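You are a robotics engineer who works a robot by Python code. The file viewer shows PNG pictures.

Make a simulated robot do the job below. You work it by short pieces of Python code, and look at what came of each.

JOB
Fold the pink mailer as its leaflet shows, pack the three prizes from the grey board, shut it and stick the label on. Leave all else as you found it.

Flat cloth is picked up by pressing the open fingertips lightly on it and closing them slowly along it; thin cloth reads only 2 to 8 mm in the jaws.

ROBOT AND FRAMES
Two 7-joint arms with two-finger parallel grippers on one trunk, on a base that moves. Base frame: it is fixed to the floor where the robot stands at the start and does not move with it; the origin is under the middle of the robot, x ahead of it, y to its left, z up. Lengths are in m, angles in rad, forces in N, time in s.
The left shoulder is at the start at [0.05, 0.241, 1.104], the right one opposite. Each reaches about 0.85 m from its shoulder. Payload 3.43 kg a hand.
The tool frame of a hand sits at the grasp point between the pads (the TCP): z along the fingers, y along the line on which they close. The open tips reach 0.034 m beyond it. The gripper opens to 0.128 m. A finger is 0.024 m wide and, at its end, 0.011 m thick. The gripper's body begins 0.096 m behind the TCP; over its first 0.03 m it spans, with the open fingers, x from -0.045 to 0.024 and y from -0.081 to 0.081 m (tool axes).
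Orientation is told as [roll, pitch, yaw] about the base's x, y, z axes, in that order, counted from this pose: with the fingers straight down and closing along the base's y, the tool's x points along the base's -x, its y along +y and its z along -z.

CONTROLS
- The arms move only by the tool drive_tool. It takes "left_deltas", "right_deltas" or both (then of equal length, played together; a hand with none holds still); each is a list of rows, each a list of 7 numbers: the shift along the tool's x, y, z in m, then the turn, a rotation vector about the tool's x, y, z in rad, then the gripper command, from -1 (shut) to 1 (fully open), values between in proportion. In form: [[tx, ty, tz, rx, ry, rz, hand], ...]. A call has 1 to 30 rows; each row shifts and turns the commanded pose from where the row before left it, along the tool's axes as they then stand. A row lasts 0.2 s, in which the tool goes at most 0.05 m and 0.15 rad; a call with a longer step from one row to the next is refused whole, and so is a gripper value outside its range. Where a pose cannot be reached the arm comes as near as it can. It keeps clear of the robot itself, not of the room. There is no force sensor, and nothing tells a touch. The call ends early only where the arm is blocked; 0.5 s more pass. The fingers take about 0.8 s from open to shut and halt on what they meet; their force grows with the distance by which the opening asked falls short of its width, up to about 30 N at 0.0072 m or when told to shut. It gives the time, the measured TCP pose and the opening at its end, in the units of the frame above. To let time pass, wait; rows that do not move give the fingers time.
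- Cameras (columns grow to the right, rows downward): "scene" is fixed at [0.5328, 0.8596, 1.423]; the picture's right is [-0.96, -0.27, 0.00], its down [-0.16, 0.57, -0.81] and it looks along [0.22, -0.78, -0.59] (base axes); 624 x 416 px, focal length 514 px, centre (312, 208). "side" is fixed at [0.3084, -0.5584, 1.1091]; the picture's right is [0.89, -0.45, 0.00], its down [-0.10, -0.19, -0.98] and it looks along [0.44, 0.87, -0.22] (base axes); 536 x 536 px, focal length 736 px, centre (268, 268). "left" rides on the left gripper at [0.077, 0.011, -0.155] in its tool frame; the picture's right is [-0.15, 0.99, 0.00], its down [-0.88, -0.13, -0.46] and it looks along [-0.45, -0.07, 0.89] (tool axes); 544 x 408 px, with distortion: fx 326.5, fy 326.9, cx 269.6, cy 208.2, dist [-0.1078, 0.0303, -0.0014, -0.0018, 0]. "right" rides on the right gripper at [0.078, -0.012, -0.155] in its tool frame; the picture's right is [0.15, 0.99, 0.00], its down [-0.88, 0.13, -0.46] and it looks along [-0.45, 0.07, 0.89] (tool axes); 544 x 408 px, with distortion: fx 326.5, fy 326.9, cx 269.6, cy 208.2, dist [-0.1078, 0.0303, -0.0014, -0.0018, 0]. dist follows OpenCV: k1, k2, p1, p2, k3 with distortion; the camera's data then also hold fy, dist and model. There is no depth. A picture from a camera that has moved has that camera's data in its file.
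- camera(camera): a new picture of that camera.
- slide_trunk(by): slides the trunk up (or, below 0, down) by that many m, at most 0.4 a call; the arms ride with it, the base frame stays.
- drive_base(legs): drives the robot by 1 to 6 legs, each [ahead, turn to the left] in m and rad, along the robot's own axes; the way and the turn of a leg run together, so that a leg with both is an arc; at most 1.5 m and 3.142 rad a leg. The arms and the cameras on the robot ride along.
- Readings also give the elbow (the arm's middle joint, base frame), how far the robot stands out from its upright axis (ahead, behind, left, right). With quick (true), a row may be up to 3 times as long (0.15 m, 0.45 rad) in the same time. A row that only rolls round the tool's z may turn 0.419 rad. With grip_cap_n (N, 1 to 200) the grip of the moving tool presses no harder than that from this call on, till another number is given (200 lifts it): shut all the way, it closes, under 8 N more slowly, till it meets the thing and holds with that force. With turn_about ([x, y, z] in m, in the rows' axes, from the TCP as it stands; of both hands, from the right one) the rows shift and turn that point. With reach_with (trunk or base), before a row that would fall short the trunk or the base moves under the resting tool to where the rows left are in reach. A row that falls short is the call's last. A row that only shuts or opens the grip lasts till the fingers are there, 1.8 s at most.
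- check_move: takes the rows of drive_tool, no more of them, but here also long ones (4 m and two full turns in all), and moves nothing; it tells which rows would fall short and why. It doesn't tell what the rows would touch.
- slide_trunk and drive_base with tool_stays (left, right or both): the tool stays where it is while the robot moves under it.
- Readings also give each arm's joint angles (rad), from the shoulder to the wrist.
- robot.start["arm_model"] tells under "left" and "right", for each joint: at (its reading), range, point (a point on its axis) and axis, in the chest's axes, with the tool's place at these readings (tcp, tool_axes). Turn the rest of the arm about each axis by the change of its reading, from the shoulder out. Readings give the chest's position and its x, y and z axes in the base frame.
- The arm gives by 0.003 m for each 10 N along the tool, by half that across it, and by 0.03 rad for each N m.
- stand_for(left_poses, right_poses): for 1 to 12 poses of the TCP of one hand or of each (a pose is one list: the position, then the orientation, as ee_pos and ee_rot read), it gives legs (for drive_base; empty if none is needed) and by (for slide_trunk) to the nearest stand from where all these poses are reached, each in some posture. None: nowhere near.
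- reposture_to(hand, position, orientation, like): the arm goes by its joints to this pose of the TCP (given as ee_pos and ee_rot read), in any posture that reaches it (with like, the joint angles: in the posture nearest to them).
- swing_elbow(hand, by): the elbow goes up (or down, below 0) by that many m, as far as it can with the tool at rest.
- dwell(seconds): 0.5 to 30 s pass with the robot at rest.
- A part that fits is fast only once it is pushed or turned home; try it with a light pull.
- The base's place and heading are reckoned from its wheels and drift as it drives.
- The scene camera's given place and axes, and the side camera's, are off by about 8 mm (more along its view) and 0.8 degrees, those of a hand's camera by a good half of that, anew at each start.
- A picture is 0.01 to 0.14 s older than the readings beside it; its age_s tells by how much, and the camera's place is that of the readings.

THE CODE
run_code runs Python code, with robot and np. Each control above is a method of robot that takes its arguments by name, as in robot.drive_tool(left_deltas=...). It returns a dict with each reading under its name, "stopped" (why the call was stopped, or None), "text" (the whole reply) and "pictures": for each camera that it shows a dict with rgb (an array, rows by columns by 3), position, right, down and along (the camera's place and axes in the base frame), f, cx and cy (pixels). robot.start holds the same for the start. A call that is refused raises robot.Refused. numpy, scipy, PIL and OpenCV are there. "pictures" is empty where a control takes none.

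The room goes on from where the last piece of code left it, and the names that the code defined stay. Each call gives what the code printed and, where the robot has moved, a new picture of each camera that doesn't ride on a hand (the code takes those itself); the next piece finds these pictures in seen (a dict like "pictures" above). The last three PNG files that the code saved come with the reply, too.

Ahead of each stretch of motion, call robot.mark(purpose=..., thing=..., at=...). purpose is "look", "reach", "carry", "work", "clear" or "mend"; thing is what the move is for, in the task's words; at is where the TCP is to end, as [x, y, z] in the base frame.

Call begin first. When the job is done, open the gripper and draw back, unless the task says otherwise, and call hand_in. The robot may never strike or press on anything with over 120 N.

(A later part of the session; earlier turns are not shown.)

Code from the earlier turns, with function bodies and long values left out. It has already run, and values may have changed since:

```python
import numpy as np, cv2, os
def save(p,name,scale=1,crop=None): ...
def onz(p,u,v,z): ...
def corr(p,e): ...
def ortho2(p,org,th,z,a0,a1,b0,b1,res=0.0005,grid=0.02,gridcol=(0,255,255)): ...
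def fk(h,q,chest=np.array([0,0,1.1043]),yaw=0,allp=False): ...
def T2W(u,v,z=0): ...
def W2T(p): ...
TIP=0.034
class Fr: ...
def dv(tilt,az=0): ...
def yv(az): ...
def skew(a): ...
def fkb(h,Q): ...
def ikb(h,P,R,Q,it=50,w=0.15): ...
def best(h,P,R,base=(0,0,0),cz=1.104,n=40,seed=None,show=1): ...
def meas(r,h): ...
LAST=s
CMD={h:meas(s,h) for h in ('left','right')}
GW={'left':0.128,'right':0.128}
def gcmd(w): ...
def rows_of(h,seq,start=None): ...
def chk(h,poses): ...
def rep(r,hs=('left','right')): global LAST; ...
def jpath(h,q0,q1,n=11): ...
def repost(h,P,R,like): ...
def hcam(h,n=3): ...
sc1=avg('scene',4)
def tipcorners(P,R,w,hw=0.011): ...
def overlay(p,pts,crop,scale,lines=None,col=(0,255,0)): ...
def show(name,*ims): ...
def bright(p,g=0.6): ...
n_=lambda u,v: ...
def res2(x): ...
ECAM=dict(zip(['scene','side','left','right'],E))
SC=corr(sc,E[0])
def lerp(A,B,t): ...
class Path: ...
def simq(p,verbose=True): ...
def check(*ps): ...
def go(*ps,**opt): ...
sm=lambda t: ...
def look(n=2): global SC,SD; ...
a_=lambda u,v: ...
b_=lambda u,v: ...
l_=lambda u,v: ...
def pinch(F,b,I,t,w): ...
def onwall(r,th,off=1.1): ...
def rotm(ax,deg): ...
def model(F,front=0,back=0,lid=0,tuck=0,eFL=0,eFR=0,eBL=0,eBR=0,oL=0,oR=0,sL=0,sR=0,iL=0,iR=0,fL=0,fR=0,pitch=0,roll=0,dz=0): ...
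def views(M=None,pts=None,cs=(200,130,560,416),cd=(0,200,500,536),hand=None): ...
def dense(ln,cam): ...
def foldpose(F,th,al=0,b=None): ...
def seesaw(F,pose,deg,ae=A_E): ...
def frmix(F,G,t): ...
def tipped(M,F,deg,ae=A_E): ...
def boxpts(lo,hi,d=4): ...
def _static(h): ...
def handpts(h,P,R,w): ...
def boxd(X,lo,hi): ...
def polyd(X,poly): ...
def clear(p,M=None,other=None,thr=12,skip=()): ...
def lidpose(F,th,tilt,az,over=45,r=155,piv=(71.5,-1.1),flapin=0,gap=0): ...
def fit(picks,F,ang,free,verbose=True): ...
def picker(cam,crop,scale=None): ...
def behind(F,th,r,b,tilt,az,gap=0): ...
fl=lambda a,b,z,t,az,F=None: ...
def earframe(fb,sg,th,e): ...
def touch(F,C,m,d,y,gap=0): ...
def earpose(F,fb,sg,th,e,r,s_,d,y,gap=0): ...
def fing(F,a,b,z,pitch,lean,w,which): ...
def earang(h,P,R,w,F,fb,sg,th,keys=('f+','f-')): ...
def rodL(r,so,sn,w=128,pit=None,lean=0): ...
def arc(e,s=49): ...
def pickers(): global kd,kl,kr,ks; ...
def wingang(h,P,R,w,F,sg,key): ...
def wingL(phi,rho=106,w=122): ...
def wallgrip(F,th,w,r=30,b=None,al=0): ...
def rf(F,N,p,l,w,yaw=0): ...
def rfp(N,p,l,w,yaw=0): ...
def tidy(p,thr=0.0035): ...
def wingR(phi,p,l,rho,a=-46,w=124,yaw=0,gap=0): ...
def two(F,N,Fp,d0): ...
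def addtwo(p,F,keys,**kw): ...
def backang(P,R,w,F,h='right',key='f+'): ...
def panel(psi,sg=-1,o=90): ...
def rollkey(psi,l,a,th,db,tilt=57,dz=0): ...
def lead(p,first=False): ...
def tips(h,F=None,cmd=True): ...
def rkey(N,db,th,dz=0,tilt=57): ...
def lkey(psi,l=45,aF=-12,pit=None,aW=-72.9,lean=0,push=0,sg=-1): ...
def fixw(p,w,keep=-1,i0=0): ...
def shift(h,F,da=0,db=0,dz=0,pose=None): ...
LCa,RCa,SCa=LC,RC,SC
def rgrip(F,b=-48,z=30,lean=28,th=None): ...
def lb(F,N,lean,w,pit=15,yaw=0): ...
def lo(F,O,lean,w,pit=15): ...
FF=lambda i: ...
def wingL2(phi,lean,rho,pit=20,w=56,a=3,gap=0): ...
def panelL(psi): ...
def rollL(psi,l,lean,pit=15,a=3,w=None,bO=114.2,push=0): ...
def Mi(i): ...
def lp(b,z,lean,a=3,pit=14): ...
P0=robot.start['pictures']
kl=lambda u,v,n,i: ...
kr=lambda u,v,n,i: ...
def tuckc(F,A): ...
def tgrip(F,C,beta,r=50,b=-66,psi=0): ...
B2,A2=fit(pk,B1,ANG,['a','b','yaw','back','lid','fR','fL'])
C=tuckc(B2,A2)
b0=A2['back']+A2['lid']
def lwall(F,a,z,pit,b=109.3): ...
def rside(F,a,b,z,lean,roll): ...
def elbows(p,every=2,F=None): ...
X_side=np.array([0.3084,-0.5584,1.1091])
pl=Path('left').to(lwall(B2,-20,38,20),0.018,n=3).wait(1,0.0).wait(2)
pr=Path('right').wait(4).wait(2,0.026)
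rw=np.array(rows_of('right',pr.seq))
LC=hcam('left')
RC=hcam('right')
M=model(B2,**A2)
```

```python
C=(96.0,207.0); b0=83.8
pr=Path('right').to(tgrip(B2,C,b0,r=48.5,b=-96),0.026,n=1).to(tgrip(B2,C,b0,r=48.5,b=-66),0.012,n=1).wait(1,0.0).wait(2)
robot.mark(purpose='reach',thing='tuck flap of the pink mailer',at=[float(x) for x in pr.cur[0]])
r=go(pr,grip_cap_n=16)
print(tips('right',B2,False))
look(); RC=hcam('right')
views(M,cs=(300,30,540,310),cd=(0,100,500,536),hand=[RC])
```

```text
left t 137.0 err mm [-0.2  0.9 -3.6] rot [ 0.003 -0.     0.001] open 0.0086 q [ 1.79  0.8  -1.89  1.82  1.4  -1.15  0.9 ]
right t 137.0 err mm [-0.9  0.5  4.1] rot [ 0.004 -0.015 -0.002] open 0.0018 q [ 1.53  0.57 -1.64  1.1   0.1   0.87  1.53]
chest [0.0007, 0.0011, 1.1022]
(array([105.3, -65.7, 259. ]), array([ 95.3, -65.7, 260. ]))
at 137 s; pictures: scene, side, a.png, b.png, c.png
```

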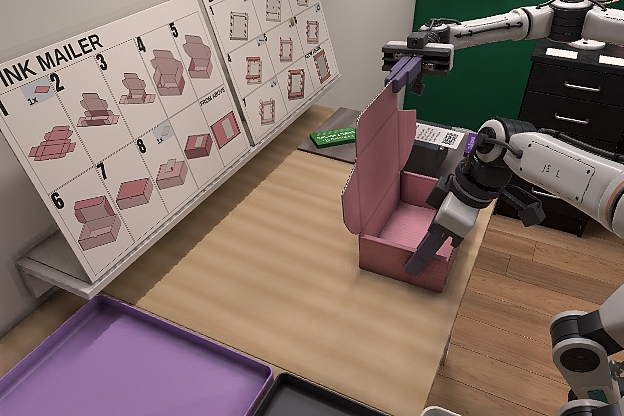

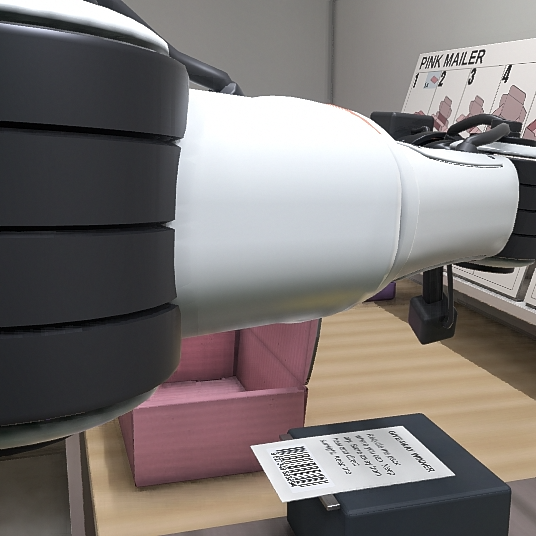

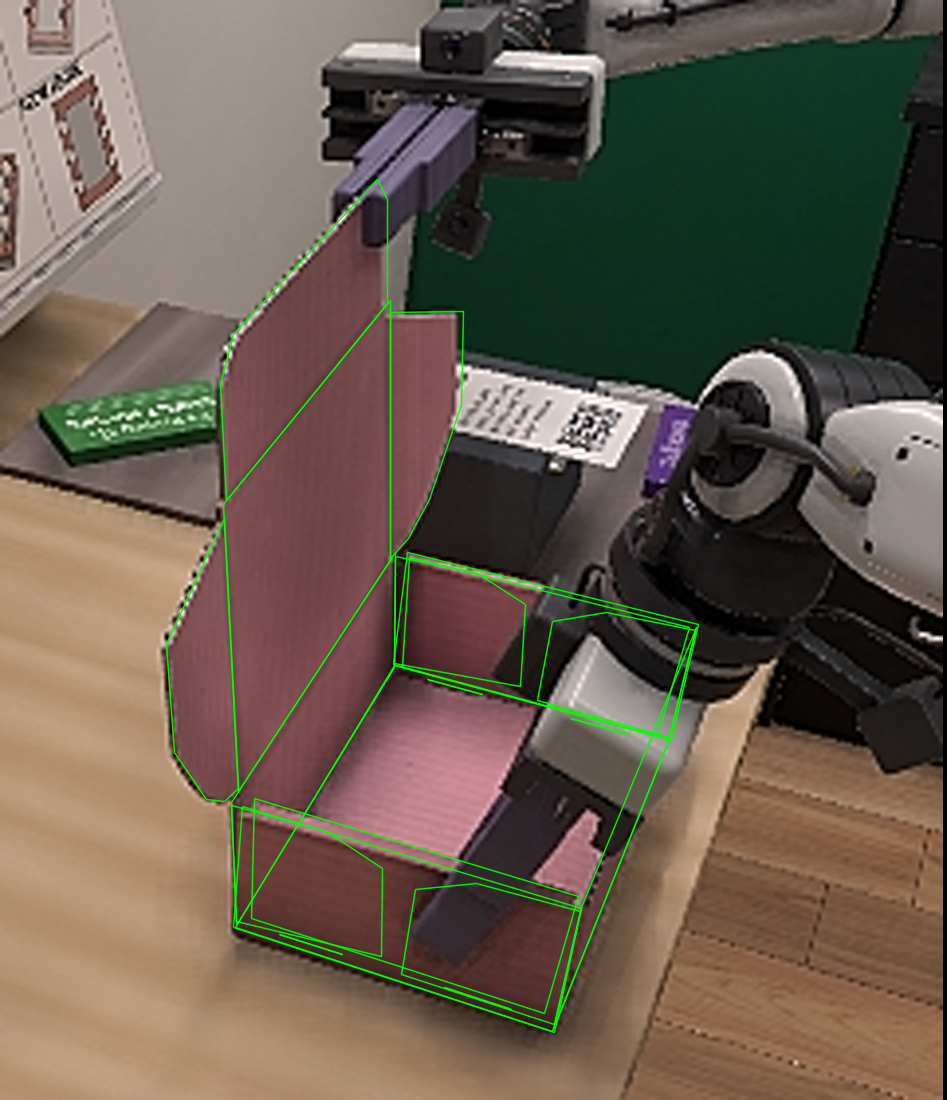

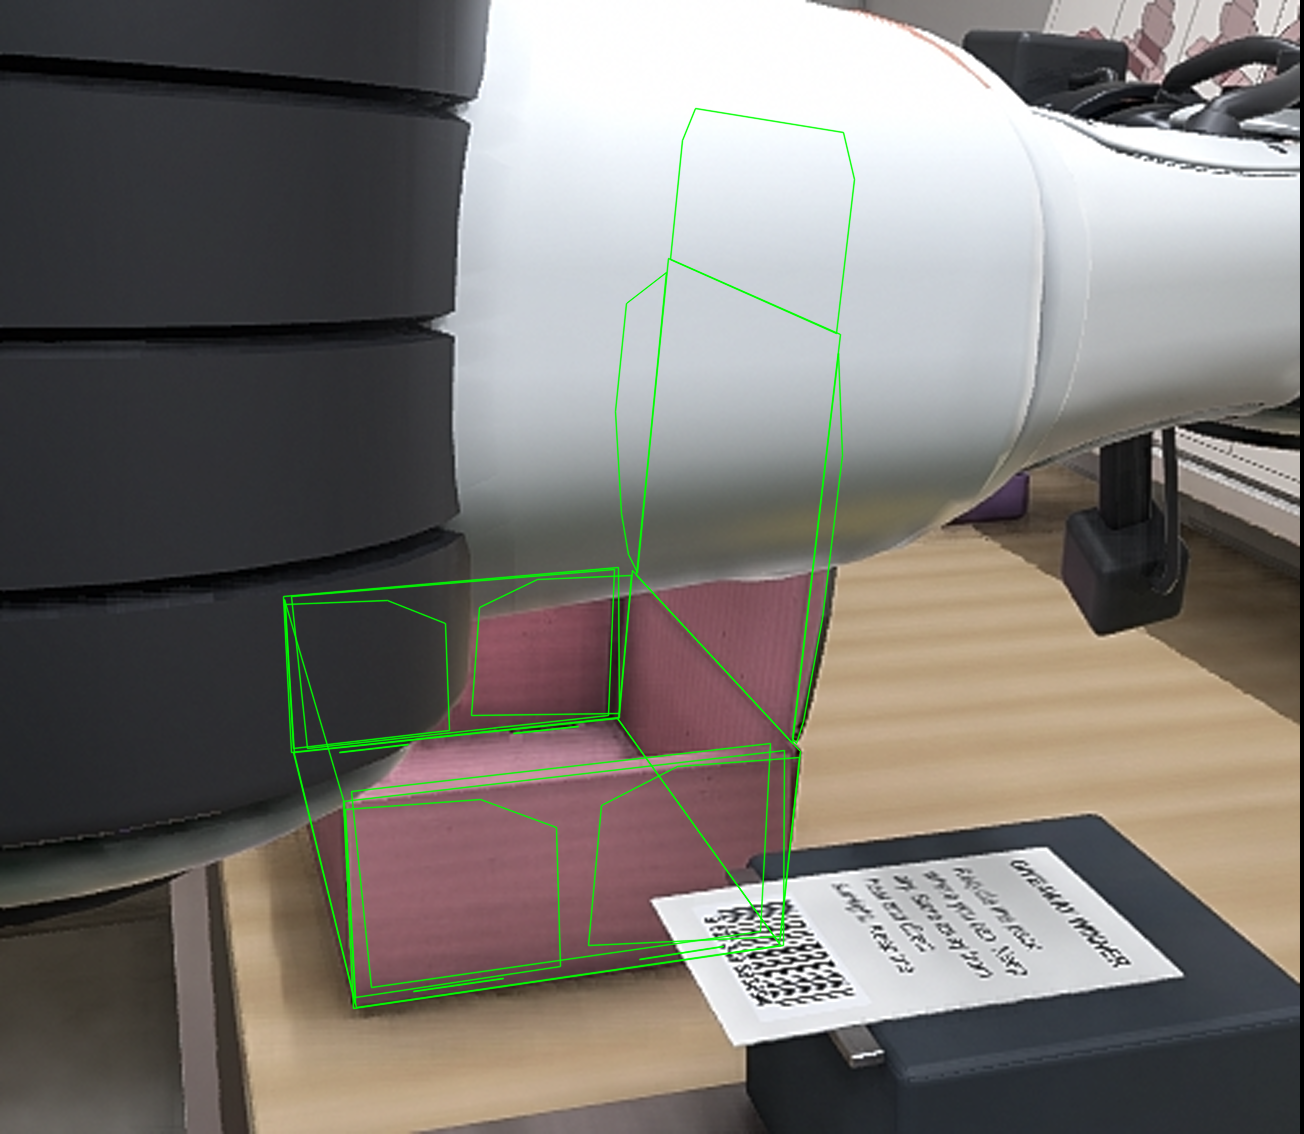

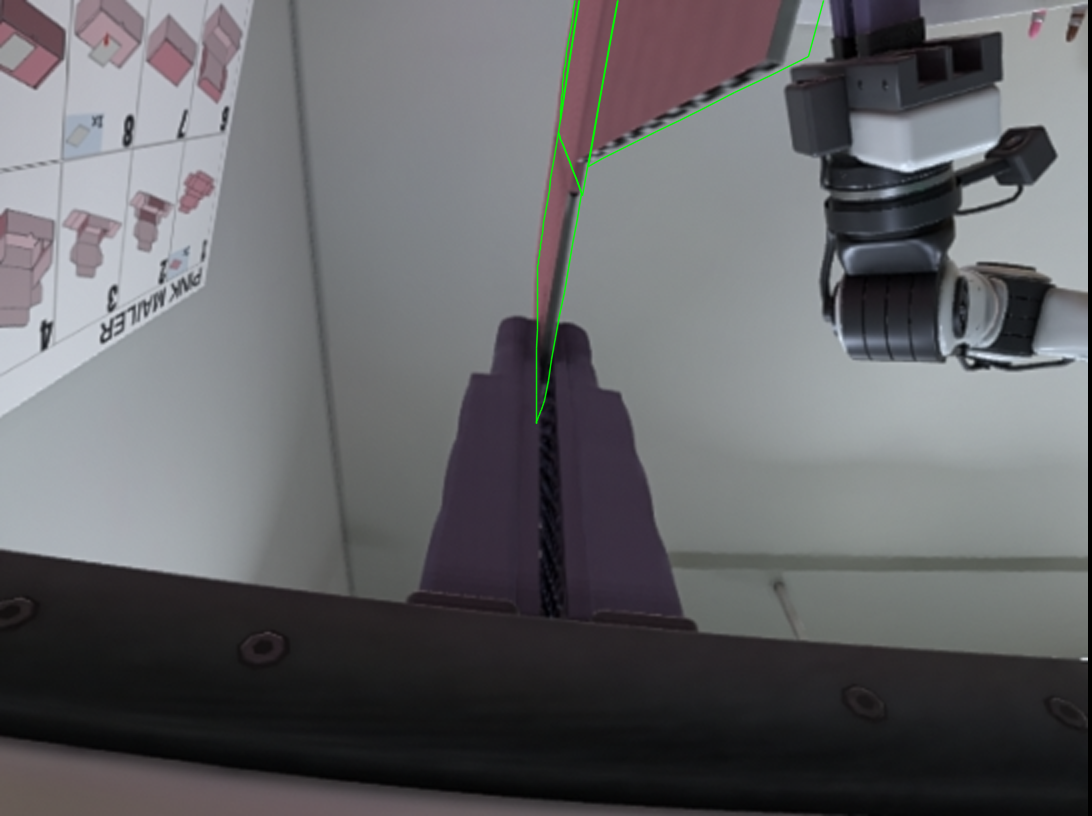

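```python
TA=152
pr=Path('right'); Ms=[]
for t in np.linspace(0,1,20)[1:]:
    Cc=(96.0-4*t+0.9*(1-t),207.0+0.3*t-(4.1-2.1*t))
    pr.to(tgrip(B2,Cc,b0+TA*t+1.0*t,r=52.6,b=-66),n=1)
    A=dict(A2); A['lid']=-1.3+1.7*t; A['tuck']=TA*t; A['fR']=15; Ms.append(model(B2,**A))
pr.wait(1); Ms.append(Ms[-1])
rw=np.array(rows_of('right',pr.seq)); print(len(pr),np.linalg.norm(rw[:,:3],axis=1).max(),np.linalg.norm(rw[:,3:6],axis=1).max()); print(np.round(rw[0],4))
clear(pr,lambda i:Ms[i],None,thr=30,skip=('tuck',))
H=np.vstack(list(handpts('left',*CMD['left'],GW['left']).values())); print('tuck to left hand',[int(1000*polyd(H,m['tuck']).min()) for m in Ms])
check(pr); elbows(pr,4)
```

```text
20 0.0076316959854351605 0.14054493450270214
[ 0.0003  0.0063  0.     -0.     -0.     -0.1405 -1.    ]
   right ('f+', 'fR') [(9, 29), (10, 25), (11, 21), (12, 17), (13, 13), (14, 9), (15, 4), (16, -1), (17, -1), (18, -1), (19, -1)]
   right ('f-', 'fR') [(12, 27), (13, 22), (14, 18), (15, 14), (16, 10), (17, 6), (18, 2), (19, 2)]
   right ('body', 'disp') [(13, 23), (14, 17), (15, 14), (16, 12), (17, 12), (18, 15), (19, 15)]
   right ('f+', 'lid') [(13, 29), (14, 24), (15, 19), (16, 14), (17, 8), (18, 2), (19, 2)]
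   right ('f-', 'lid') [(15, 30), (16, 26), (17, 22), (18, 17), (19, 17)]
   right ('wrist', 'disp') [(17, 26), (18, 22), (19, 22)]
tuck to left hand [120, 120, 119, 113, 103, 95, 86, 79, 72, 66, 61, 57, 54, 54, 56, 60, 67, 74, 82, 82]
right 20 rows; model: worst margin 0.94 err 0.0000 end q [ 0.96  0.54 -0.95  1.23 -0.63  0.89 -0.91]
every row is in reach
0 [ 95. -66. 256.] w 0 [ 1.51  0.59 -1.61  1.14  0.06  0.85  1.42] elbow [ 0.32 -0.4   1.08] cam 0.16 e 0.000
4 [ 66. -66. 247.] w 0 [ 1.39  0.66 -1.45  1.31 -0.12  0.76  0.94] elbow [ 0.3  -0.42  1.06] cam 0.15 e 0.000
8 [ 46. -66. 225.] w 0 [ 1.24  0.69 -1.29  1.41 -0.28  0.72  0.45] elbow [ 0.29 -0.42  1.03] cam 0.16 e 0.000
12 [ 42. -66. 197.] w 0 [ 1.09  0.66 -1.15  1.41 -0.44  0.74 -0.08] elbow [ 0.28 -0.42  0.99] cam 0.19 e 0.000
16 [ 53. -66. 171.] w 0 [ 0.99  0.58 -1.01  1.31 -0.57  0.83 -0.63] elbow [ 0.28 -0.4   0.96] cam 0.22 e 0.000
19 [ 63. -66. 161.] w 0 [ 0.96  0.54 -0.95  1.23 -0.63  0.89 -0.91] elbow [ 0.28 -0.38  0.95] cam 0.23 e 0.000
at 137 s; pictures: scene, side
```

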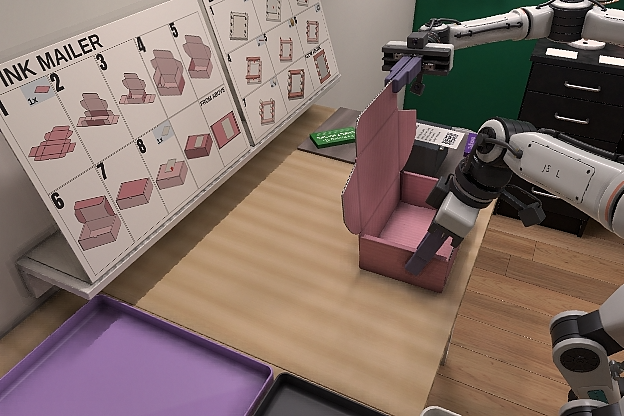

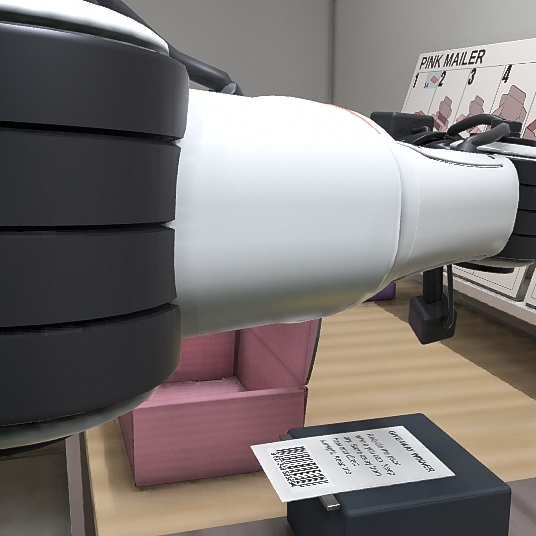

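```python
robot.mark(purpose='work',thing='tuck flap of the pink mailer',at=[float(x) for x in pr.cur[0]])
r=go(pr)
print(tips('right',B2,False))
look(); RC=hcam('right'); LC=hcam('left')
views(Ms[-1],cs=(300,30,540,310),cd=(0,100,536,536),hand=[LC,RC])
```

```text
left t 141.2 err mm [ 0.1  0.6 -3.3] rot [-0.002 -0.005  0.003] open 0.0086 q [ 1.79  0.81 -1.9   1.82  1.4  -1.14  0.9 ]
right t 141.2 err mm [ 1.  -0.1  2.6] rot [-0.003 -0.013  0.003] open 0.0021 q [ 1.    0.55 -1.    1.22 -0.57  0.88 -0.95]
chest [-0.0001, -0.0, 1.1046]
(array([ 59.9, -65.9, 166.5]), array([ 68.3, -65.9, 161.2]))
at 141 s; pictures: scene, side, a.png, b.png, c.png
```

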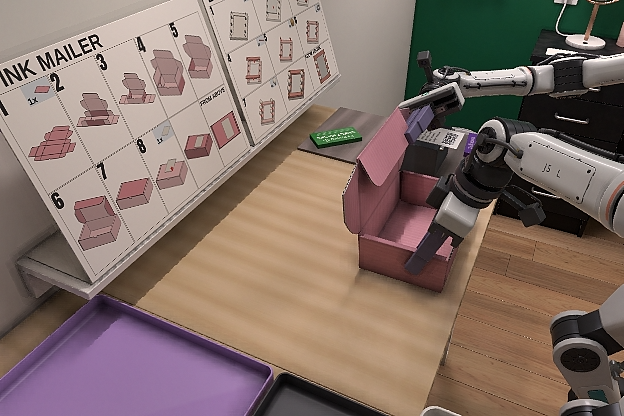

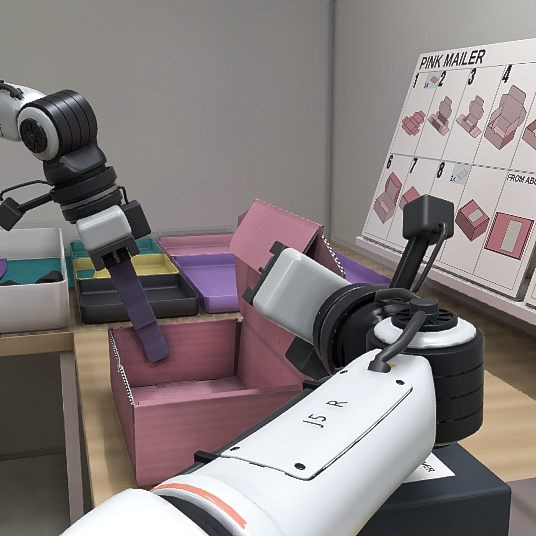

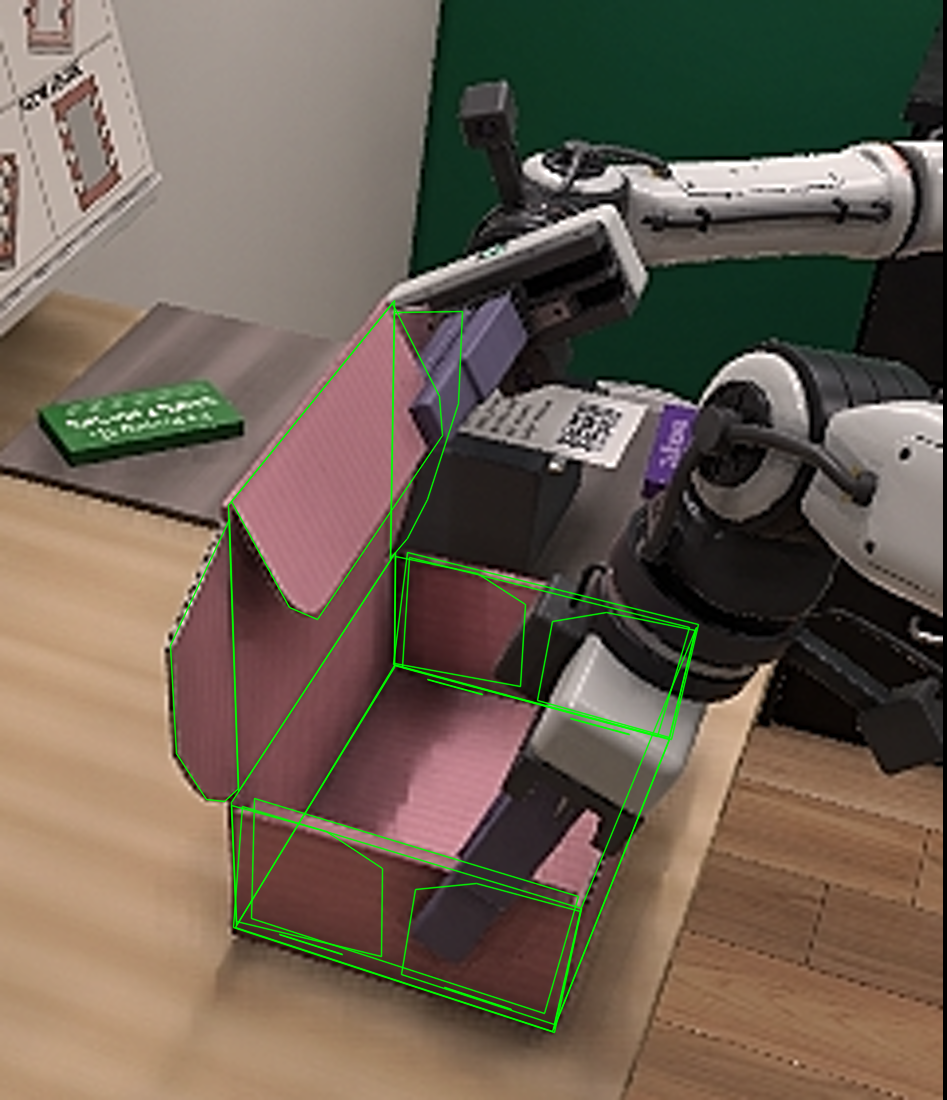

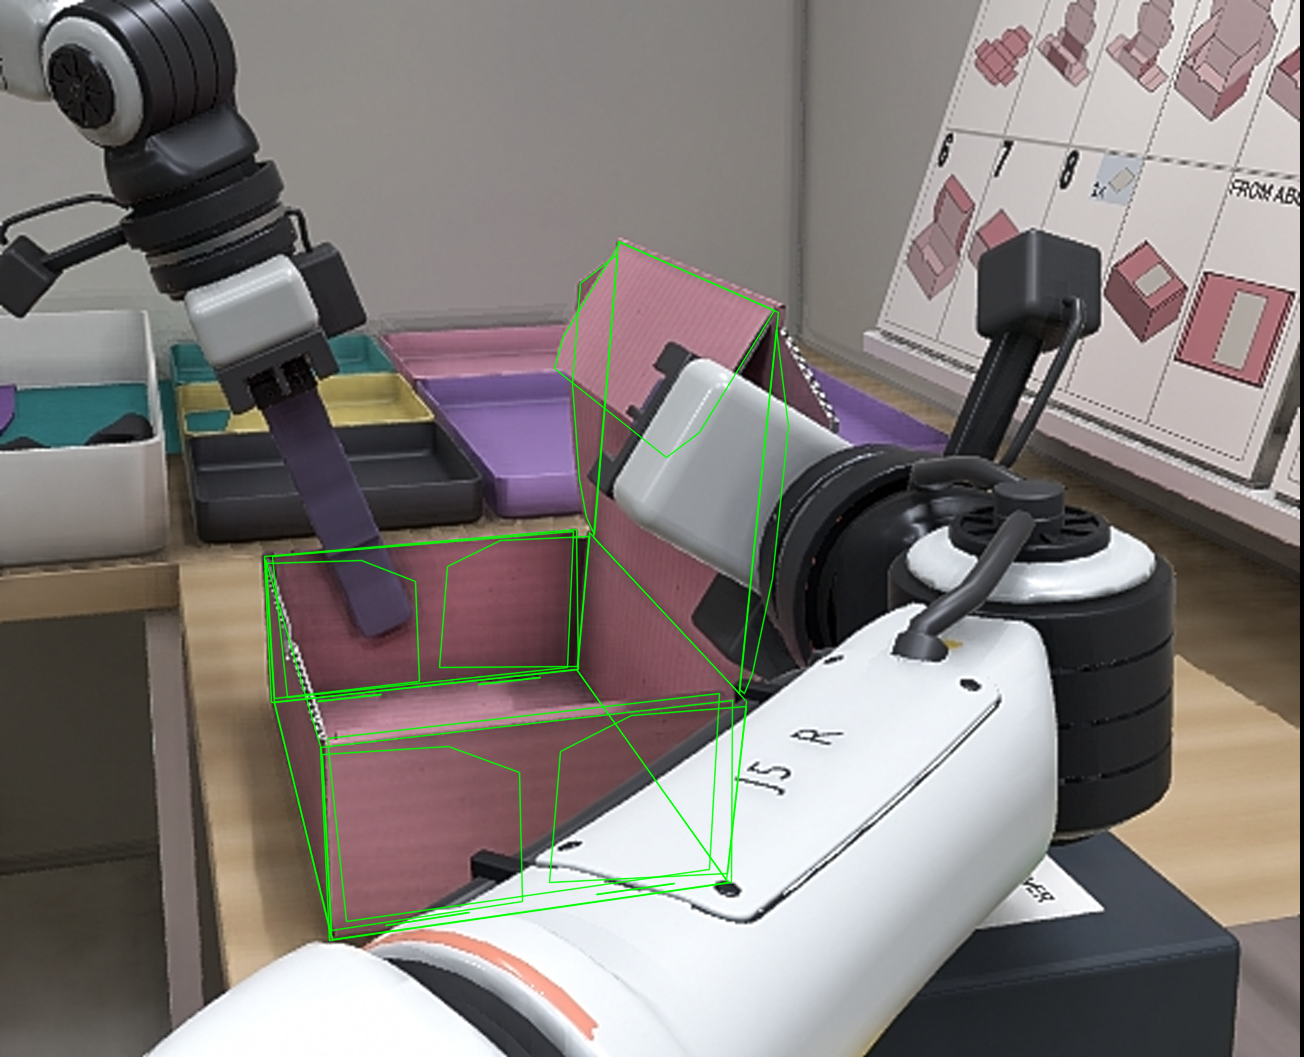

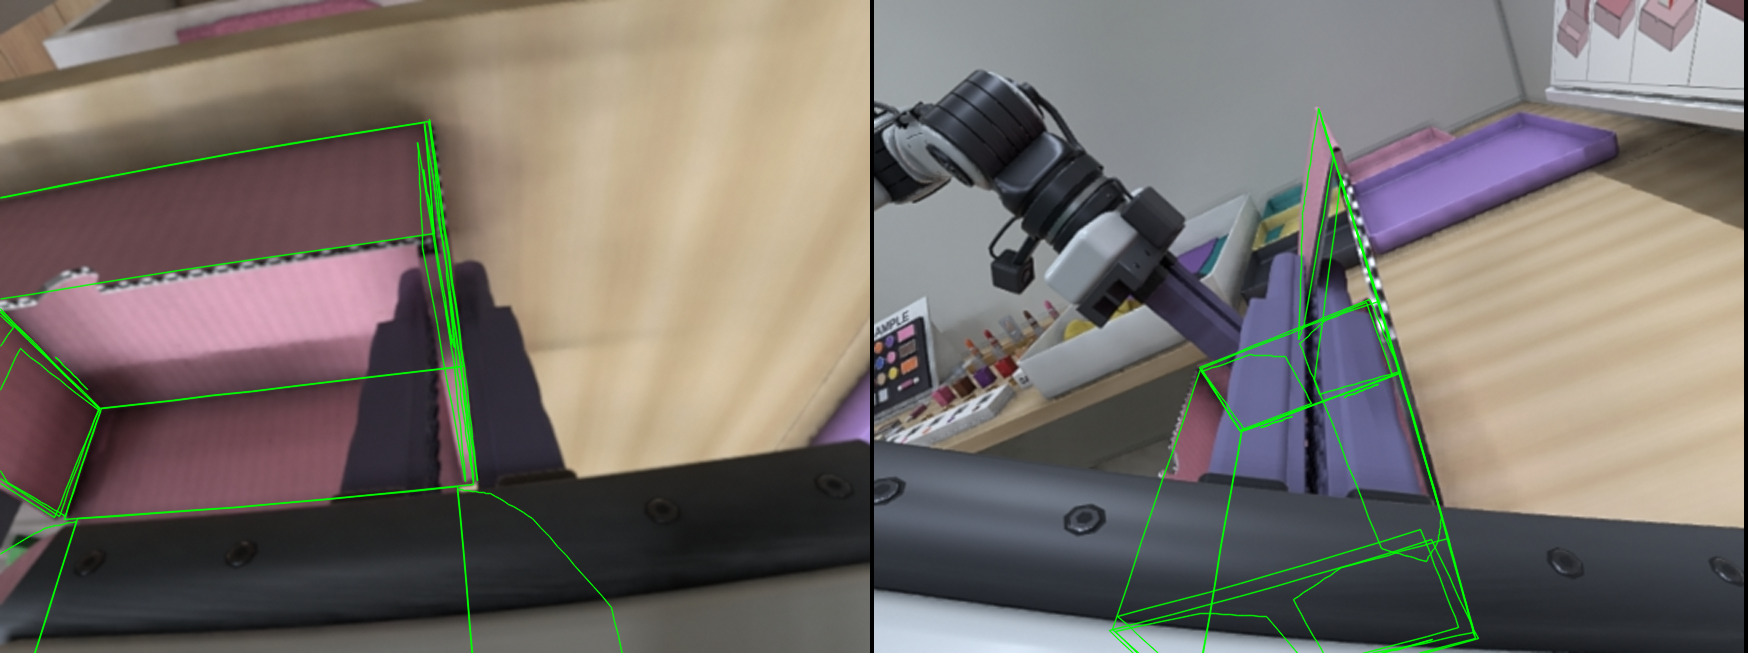

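```python
S0=corr(P0['scene'],ECAM['scene']); R0=corr(P0['right'],ECAM['right'])
f=lambda u,v,z:np.round(onz(S0,270+u/6,80+v/6,z),4)
for z in (0.818,0.822):
    print('z',z)
    for n,pts in dict(green=[(238,320),(502,280),(552,345),(290,388)],yellow=[(682,287),(755,237),(795,243),(735,303)],purple=[(1163,432),(1198,318)]).items():
        X=np.array([f(u,v,z) for u,v in pts]); print(n,X[:,:2].tolist(),np.round(1000*np.linalg.norm(np.diff(X,axis=0),axis=1)))
print('green bottom',f(292,411,0.806),f(551,366,0.806),'top at 0.82',f(290,388,0.82),f(552,345,0.82))
g=lambda u,v,z:np.round(onz(R0,(u-820)/1.5,v/1.5,z),4)
print('purple',g(918,233,0.82),g(919,292,0.82),g(822,216,0.82))
save(SCa,'a.png',10,(365,110,415,145)); save(sc1,'b.png',10,(455,120,520,175)); show('c.png',ortho2(R0,(0,0),0,0.82,0.38,0.56,-0.36,-0.16,0.0003))
```

```text
z 0.818
green [[0.8502, -0.2209], [0.755, -0.2856], [0.7236, -0.2368], [0.8148, -0.1733]] [115.  58. 111.]
yellow [[0.6822, -0.3009], [0.6603, -0.3548], [0.6432, -0.3541], [0.659, -0.2932]] [58. 17. 63.]
purple [[0.4849, -0.2362], [0.4761, -0.3343]] [98.]
z 0.822
green [[0.8481, -0.2138], [0.7535, -0.278], [0.7223, -0.2296], [0.8129, -0.1665]] [114.  58. 110.]
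yellow [[0.6812, -0.2932], [0.6595, -0.3467], [0.6424, -0.346], [0.6581, -0.2856]] [58. 17. 62.]
purple [[0.4852, -0.2289], [0.4765, -0.3264]] [98.]
green bottom [ 0.8147 -0.1764  0.806 ] [ 0.7242 -0.2412  0.806 ] top at 0.82 [ 0.8139 -0.1699  0.82  ] [ 0.723  -0.2332  0.82  ]
purple [ 0.4319 -0.2301  0.82  ] [ 0.4787 -0.2356  0.82  ] [ 0.4282 -0.3002  0.82  ]
at 141 s; pictures: a.png, b.png, c.png
```

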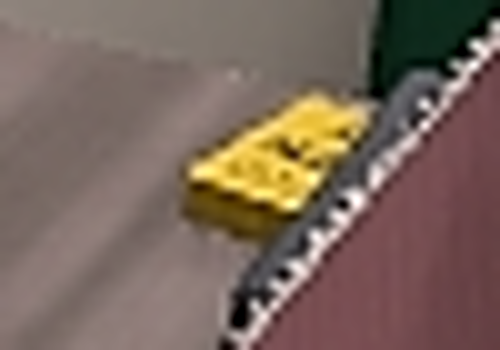

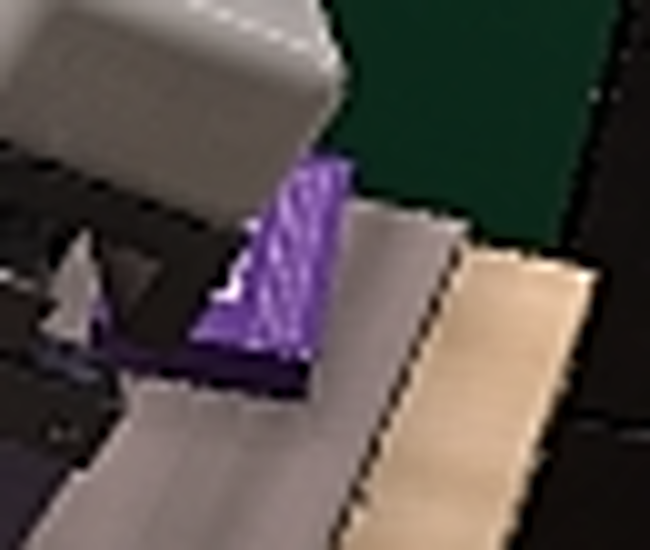

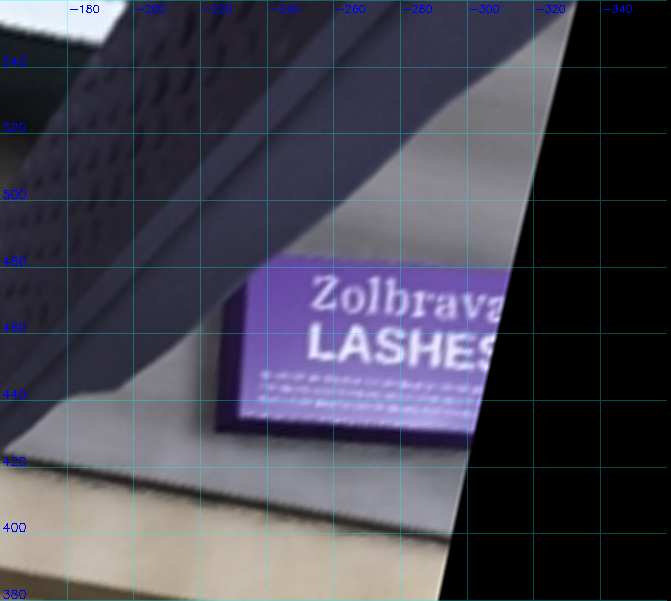

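```python
W0=Fr((0,0,0),0)
def top(xy,z,az,pit,roll=0):
    "tips at xy,z; the fingers lean so that they point toward azimuth az (deg); camera on the trailing side"
    d=dv(pit,az); y=yv(az); y=rotm([np.cos(np.radians(az)),np.sin(np.radians(az)),0],roll)@y; d=rotm([np.cos(np.radians(az)),np.sin(np.radians(az)),0],roll)@d
    return W0.tip(xy[0]*1000,xy[1]*1000,z*1000,d,y)
def lidfr(F,A):
    "hinge point (mm), s and n unit vectors in box coordinates"
    bk=np.radians(A['back']); e=np.radians(A['back']+A['lid'])
    return np.array([71.5+69*np.cos(bk),0,-1.1+69*np.sin(bk)]),np.array([np.cos(e),0,np.sin(e)]),np.array([-np.sin(e),0,np.cos(e)])
def fdir(sg,n,phi):
    b=np.array([0,sg,0.]); p=np.radians(phi); return np.cos(p)*b+np.sin(p)*n, -np.sin(p)*b+np.cos(p)*n
PUR=np.array([0.456,-0.281]); azP=-94
R_=CMD['right'][1]; nn=B2.R.T@R_[:,1]; print(nn)
P_=CMD['right'][0]
sh=lambda k,db=0,da=0,dz=0:(P_+R_[:,1]*sgn*k/1000+B2.R@np.array([da,db,dz])/1000,R_)
sgn=1 if nn[0]<0 else -1
pr=Path('right').to(sh(6),0.010,n=1).to(sh(15),0.024,n=1).to(sh(25,-3),0.042,n=1).to(sh(35,-14),0.058,n=1)
pr.thru([sh(42,-56),rside(B2,5,-215,185,52,-14),top(PUR,0.905,azP,18)],ws=[0.060,0.07,0.08],step=0.04,rot=0.14)
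Hh,s_,n_=lidfr(B2,A2); f_,m_=fdir(1,n_,62); ps=np.radians(40)
LW=B2.tip(-38,205,150,-(np.cos(ps)*s_+np.sin(ps)*f_),-m_)
pl=Path('left').wait(5).wait(2,0.034).thru([lwall(B2,-40,100,20,b=110),LW],step=0.03,rot=0.12)
At=dict(A2); At['tuck']=77; Mt=model(B2,**At)
Mseq=lambda i:model(B2,**{**A2,'tuck':[145,132,112,90][i] if i<4 else 77,'fR':3 if i<2 else 14})
print(len(pr),len(pl)); clear(pr,Mseq,pl,thr=22); clear(pl,Mt,pr,thr=15)
check(pl,pr); elbows(pr,3); elbows(pl,4)
```

```text
[ 0.8368  0.     -0.5476]
21 14
   right ('body', 'disp') [(0, 18)]
   right ('f+', 'lid') [(0, 4), (1, 6), (2, 8), (3, 14)]
   right ('f+', 'tuck') [(0, 3), (1, 11)]
   right ('f+', 'fR') [(0, 1), (1, 3), (2, -1), (3, -1), (4, -1), (5, 6), (6, 10), (7, 14), (8, 21)]
   right ('f-', 'tuck') [(0, 2), (1, 4), (2, 4), (3, 14)]
   left ('f+', 'eFL') [(0, 0), (1, 0), (2, 0), (3, 0), (4, 0), (5, 15), (6, 15), (7, 15)]
   left ('f+', 'oL') [(0, -1), (1, -1), (2, -1), (3, -1), (4, -1), (5, 13), (6, 13), (7, 13)]
   left ('f+', 'iL') [(0, 1), (1, 1), (2, 1), (3, 1), (4, 1)]
   left ('f-', 'eFL') [(0, 0), (1, 0), (2, 0), (3, 0), (4, 0)]
   left ('f-', 'oL') [(0, 2), (1, 2), (2, 2), (3, 2), (4, 2)]
   left ('f-', 'iL') [(0, -1), (1, -1), (2, -1), (3, -1), (4, -1), (5, 14), (6, 14), (7, 13)]
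left 14 rows; model: worst margin 0.61 err 0.0000 end q [ 1.64  1.25 -1.43  1.76  1.76 -1.18 -0.14]
right 21 rows; model: worst margin 0.19 err 0.0000 end q [ 1.84  0.75 -1.75  1.77 -1.53  1.82 -0.52]
every row is in reach
0 [ 58. -66. 165.] w 10 [ 0.98  0.56 -1.01  1.26 -0.57  0.85 -0.93] elbow [ 0.28 -0.39  0.96] cam 0.22 e 0.000
3 [ 34. -80. 180.] w 58 [ 0.96  0.66 -1.    1.43 -0.57  0.79 -0.88] elbow [ 0.27 -0.42  0.97] cam 0.20 e 0.000
6 [  21. -149.  184.] w 63 [ 1.06  0.84 -1.01  1.49 -0.68  0.97 -0.92] elbow [ 0.25 -0.46  1.01] cam 0.15 e 0.000
9 [  12. -187.  183.] w 67 [ 1.23  0.91 -1.07  1.56 -0.89  1.12 -0.97] elbow [ 0.24 -0.48  1.05] cam 0.12 e 0.000
12 [   1. -236.  171.] w 71 [ 1.43  0.97 -1.17  1.65 -1.13  1.3  -0.9 ] elbow [ 0.24 -0.49  1.09] cam 0.10 e 0.000
15 [  -9. -291.  148.] w 75 [ 1.62  0.93 -1.33  1.73 -1.33  1.53 -0.75] elbow [ 0.25 -0.48  1.12] cam 0.10 e 0.000
18 [ -20. -346.  121.] w 78 [ 1.77  0.84 -1.55  1.76 -1.47  1.73 -0.61] elbow [ 0.27 -0.46  1.15] cam 0.11 e 0.000
20 [ -27. -382.  103.] w 80 [ 1.84  0.75 -1.75  1.77 -1.53  1.82 -0.52] elbow [ 0.28 -0.44  1.17] cam 0.14 e 0.000
0 [-20. 109.  38.] w 0 [ 1.76  0.81 -1.85  1.82  1.39 -1.17  0.89] elbow [0.27 0.45 1.14] cam 1.01 e 0.000
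4 [-20. 109.  38.] w 0 [ 1.68  0.82 -1.74  1.82  1.35 -1.23  0.87] elbow [0.27 0.46 1.13] cam 1.01 e 0.000
8 [-35. 115.  88.] w 34 [ 1.71  0.89 -1.63  1.88  1.41 -1.34  0.82] elbow [0.26 0.47 1.13] cam 1.03 e 0.000
12 [-38. 186. 140.] w 34 [ 1.66  1.21 -1.47  1.83  1.66 -1.19  0.08] elbow [0.18 0.52 1.12] cam 1.09 e 0.000
13 [-38. 205. 150.] w 34 [ 1.64  1.25 -1.43  1.76  1.76 -1.18 -0.14] elbow [0.17 0.53 1.11] cam 1.10 e 0.000
at 141 s; pictures: scene, side
```

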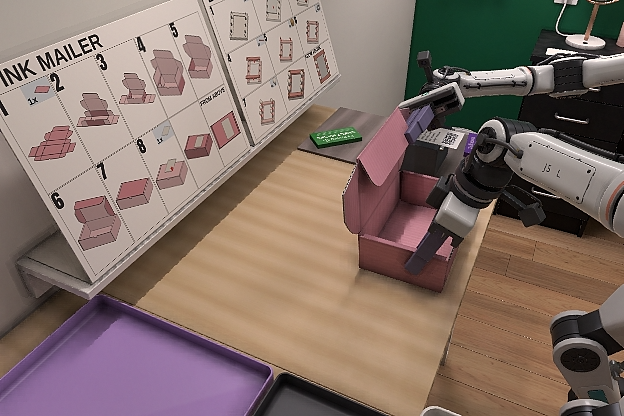

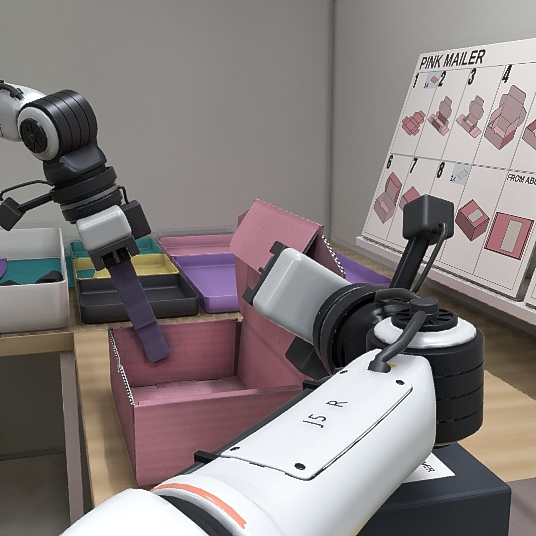

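```python
pr=Path('right').to(sh(7),0.010,n=1).to(sh(18),0.024,n=1).to(sh(32,-3),0.042,n=1).to(sh(45,-14),0.058,n=1)
pr.thru([sh(54,-50),rside(B2,10,-165,195,42,-12),top(PUR+(0,0.008),0.905,azP,16)],ws=[0.060,0.07,0.08],step=0.04,rot=0.145)
pl=Path('left').wait(6).wait(2,0.034).thru([lwall(B2,-40,105,20,b=110),LW],step=0.03,rot=0.12)
print(len(pr),len(pl)); clear(pr,Mseq,pl,thr=22); clear(pl,Mt,pr,thr=13)
check(pl,pr); elbows(pr,3)
def lims(*ps):
    for p in ps:
        rw=np.array(rows_of(p.h,p.seq)); print(p.h,len(p),'max step %.4f rot %.4f'%(np.linalg.norm(rw[:,:3],axis=1).max(),np.linalg.norm(rw[:,3:6],axis=1).max()))
lims(pl,pr)
```

```text
19 15
   right ('body', 'disp') [(0, 19)]
   right ('f+', 'lid') [(0, 5), (1, 9), (2, 14)]
   right ('f+', 'tuck') [(0, 2), (1, 8), (2, 18)]
   right ('f+', 'fR') [(0, 2), (1, 6), (2, -1), (3, 3), (4, 8), (5, 10), (6, 13), (7, 19), (8, 18), (9, 19)]
   right ('f-', 'tuck') [(0, 3), (1, 7), (2, 11), (3, 21)]
   left ('f+', 'eFL') [(0, 0), (1, 0), (2, 0), (3, 0), (4, 0), (5, 0)]
   left ('f+', 'oL') [(0, -1), (1, -1), (2, -1), (3, -1), (4, -1), (5, -1), (6, 13), (7, 13), (8, 13)]
   left ('f+', 'iL') [(0, 1), (1, 1), (2, 1), (3, 1), (4, 1), (5, 1)]
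   left ('f-', 'eFL') [(0, 0), (1, 0), (2, 0), (3, 0), (4, 0), (5, 0)]
   left ('f-', 'oL') [(0, 2), (1, 2), (2, 2), (3, 2), (4, 2), (5, 2)]
   left ('f-', 'iL') [(0, -1), (1, -1), (2, -1), (3, -1), (4, -1), (5, -1)]
left 15 rows; model: worst margin 0.61 err 0.0000 end q [ 1.63  1.25 -1.42  1.76  1.76 -1.18 -0.14]
right 19 rows; model: worst margin 0.23 err 0.0000 end q [ 1.87  0.75 -1.78  1.77 -1.49  1.78 -0.52]
every row is in reach
0 [ 57. -66. 165.] w 10 [ 0.98  0.56 -1.01  1.27 -0.57  0.85 -0.93] elbow [ 0.28 -0.39  0.96] cam 0.22 e 0.000
3 [ 26. -80. 186.] w 58 [ 0.96  0.68 -1.    1.48 -0.58  0.76 -0.86] elbow [ 0.26 -0.42  0.97] cam 0.20 e 0.000
6 [  16. -131.  192.] w 63 [ 1.15  0.81 -1.08  1.51 -0.74  0.96 -0.82] elbow [ 0.26 -0.45  1.02] cam 0.14 e 0.000
9 [  12. -154.  192.] w 67 [ 1.4   0.81 -1.18  1.53 -0.99  1.15 -0.79] elbow [ 0.28 -0.45  1.07] cam 0.12 e 0.000
12 [   3. -203.  177.] w 71 [ 1.61  0.8  -1.32  1.6  -1.2   1.37 -0.73] elbow [ 0.28 -0.45  1.12] cam 0.11 e 0.000
15 [ -12. -285.  142.] w 76 [ 1.77  0.79 -1.51  1.69 -1.36  1.61 -0.63] elbow [ 0.28 -0.45  1.15] cam 0.12 e 0.000
18 [ -28. -374.  103.] w 80 [ 1.87  0.75 -1.78  1.77 -1.49  1.78 -0.52] elbow [ 0.28 -0.44  1.17] cam 0.14 e 0.000
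left 15 max step 0.0272 rot 0.1087
right 19 max step 0.0330 rot 0.1443
at 141 s; pictures: scene, side
```

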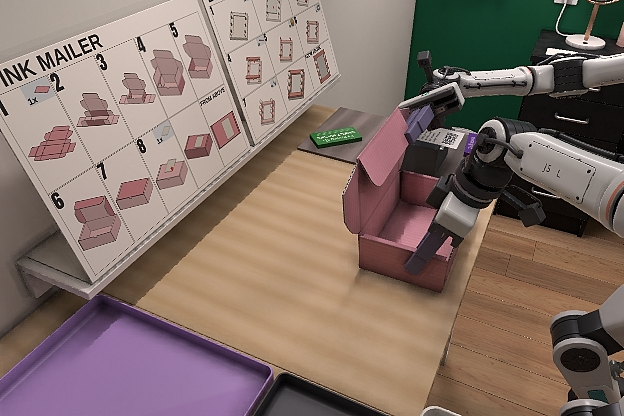

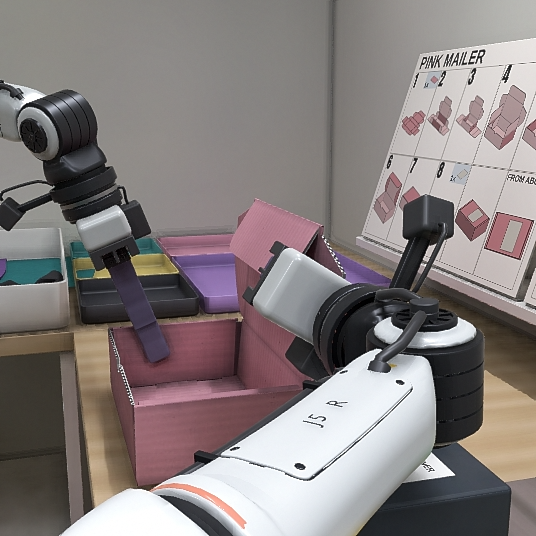

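```python
robot.mark(purpose='reach',thing='purple prize',at=[float(x) for x in pr.cur[0]])
r=go(pl,pr)
look(); RC=hcam('right'); LC=hcam('left')
views(Mt,cs=(290,30,540,310),cd=(0,100,536,536),hand=[LC,RC])
```

```text
Traceback (most recent call last):
  File "code17", line 63, in go
    rep(r); return r
    ~~~^^^
  File "code13", line 6, in rep
    P,R=meas(r,h); Pc,Rc=CMD[h]
        ~~~~^^^^^
  File "code12", line 3, in meas
    def meas(r,h): return np.array(r[h+'_ee_pos']),R_of(r[h+'_ee_rot'])
                                                   ~~~~^^^^^^^^^^^^^^^^
  File "code9", line 3, in R_of
    def R_of(rpy): return Rot.from_euler('xyz',rpy).as_matrix()@R0
                          ~~~~~~~~~~~~~~~~~~~~~~~~~~~~~~~~~~~~~^~~
ValueError: matmul: Input operand 1 does not have enough dimensions (has 0, gufunc core with signature (n?,k),(k,m?)->(n?,m?) requires 1)
at 146 s; pictures: scene, side
```

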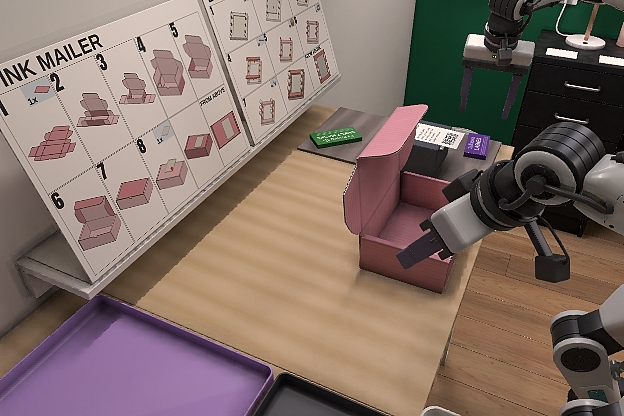

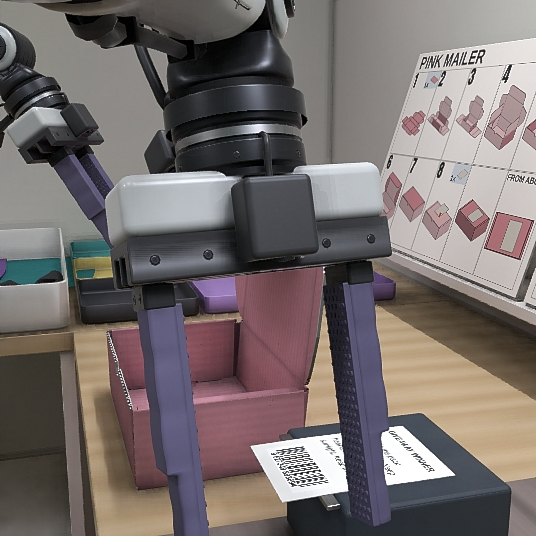

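```python
RP0=R0; R0=np.diag([-1.,1.,-1.])
import types
mine={'S0','P0','W0','C','f','g','X','A','H','Q','c','q','e','m','el','top','sh','nn','R_','P_','Hh','s_','n_','f_','m_','ps','TA','Ms','b0','crop','ims','P','R','M','z','k','v','t','n','pts','w','r','tau','sgn','lims','elbows','lwall','rside','tuckc','tgrip','lidfr','fdir'}
import dis
for k_,v_ in list(globals().items()):
    fs=[v_] if isinstance(v_,types.FunctionType) else ([x for x in vars(v_).values() if isinstance(x,types.FunctionType)] if k_ in('Fr','Path') else [])
    for fn in fs:
        gl={i.argval for i in dis.get_instructions(fn) if i.opname=='LOAD_GLOBAL'}&mine
        if gl and fn.__globals__ is globals(): print(k_,gl,end='; ')
print(); rep(LAST); print(LAST['stopped'])
look(); RC=hcam('right'); LC=hcam('left')
views(Mt,cs=(290,30,540,310),cd=(0,100,536,536),hand=[LC,RC])
```

```text
r_ {'P0'}; res2 {'P0'}; f {'S0'}; I {'f'}; top {'W0'}; sh {'sgn', 'P_', 'R_'}; 
left t 145.5 err mm [-1.   1.  -2.4] rot [ 0.009 -0.002  0.001] open 0.0339 q [ 1.88  1.25 -1.74  1.77  1.82 -1.09 -0.16]
right t 145.5 err mm [-1.2 -2.9  0.9] rot [-0.001 -0.016 -0.005] open 0.0807 q [ 1.83  0.77 -1.71  1.78 -1.54  1.81 -0.51]
chest [0.0001, -0.0003, 1.1052]
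None
at 146 s; pictures: a.png, b.png, c.png
```

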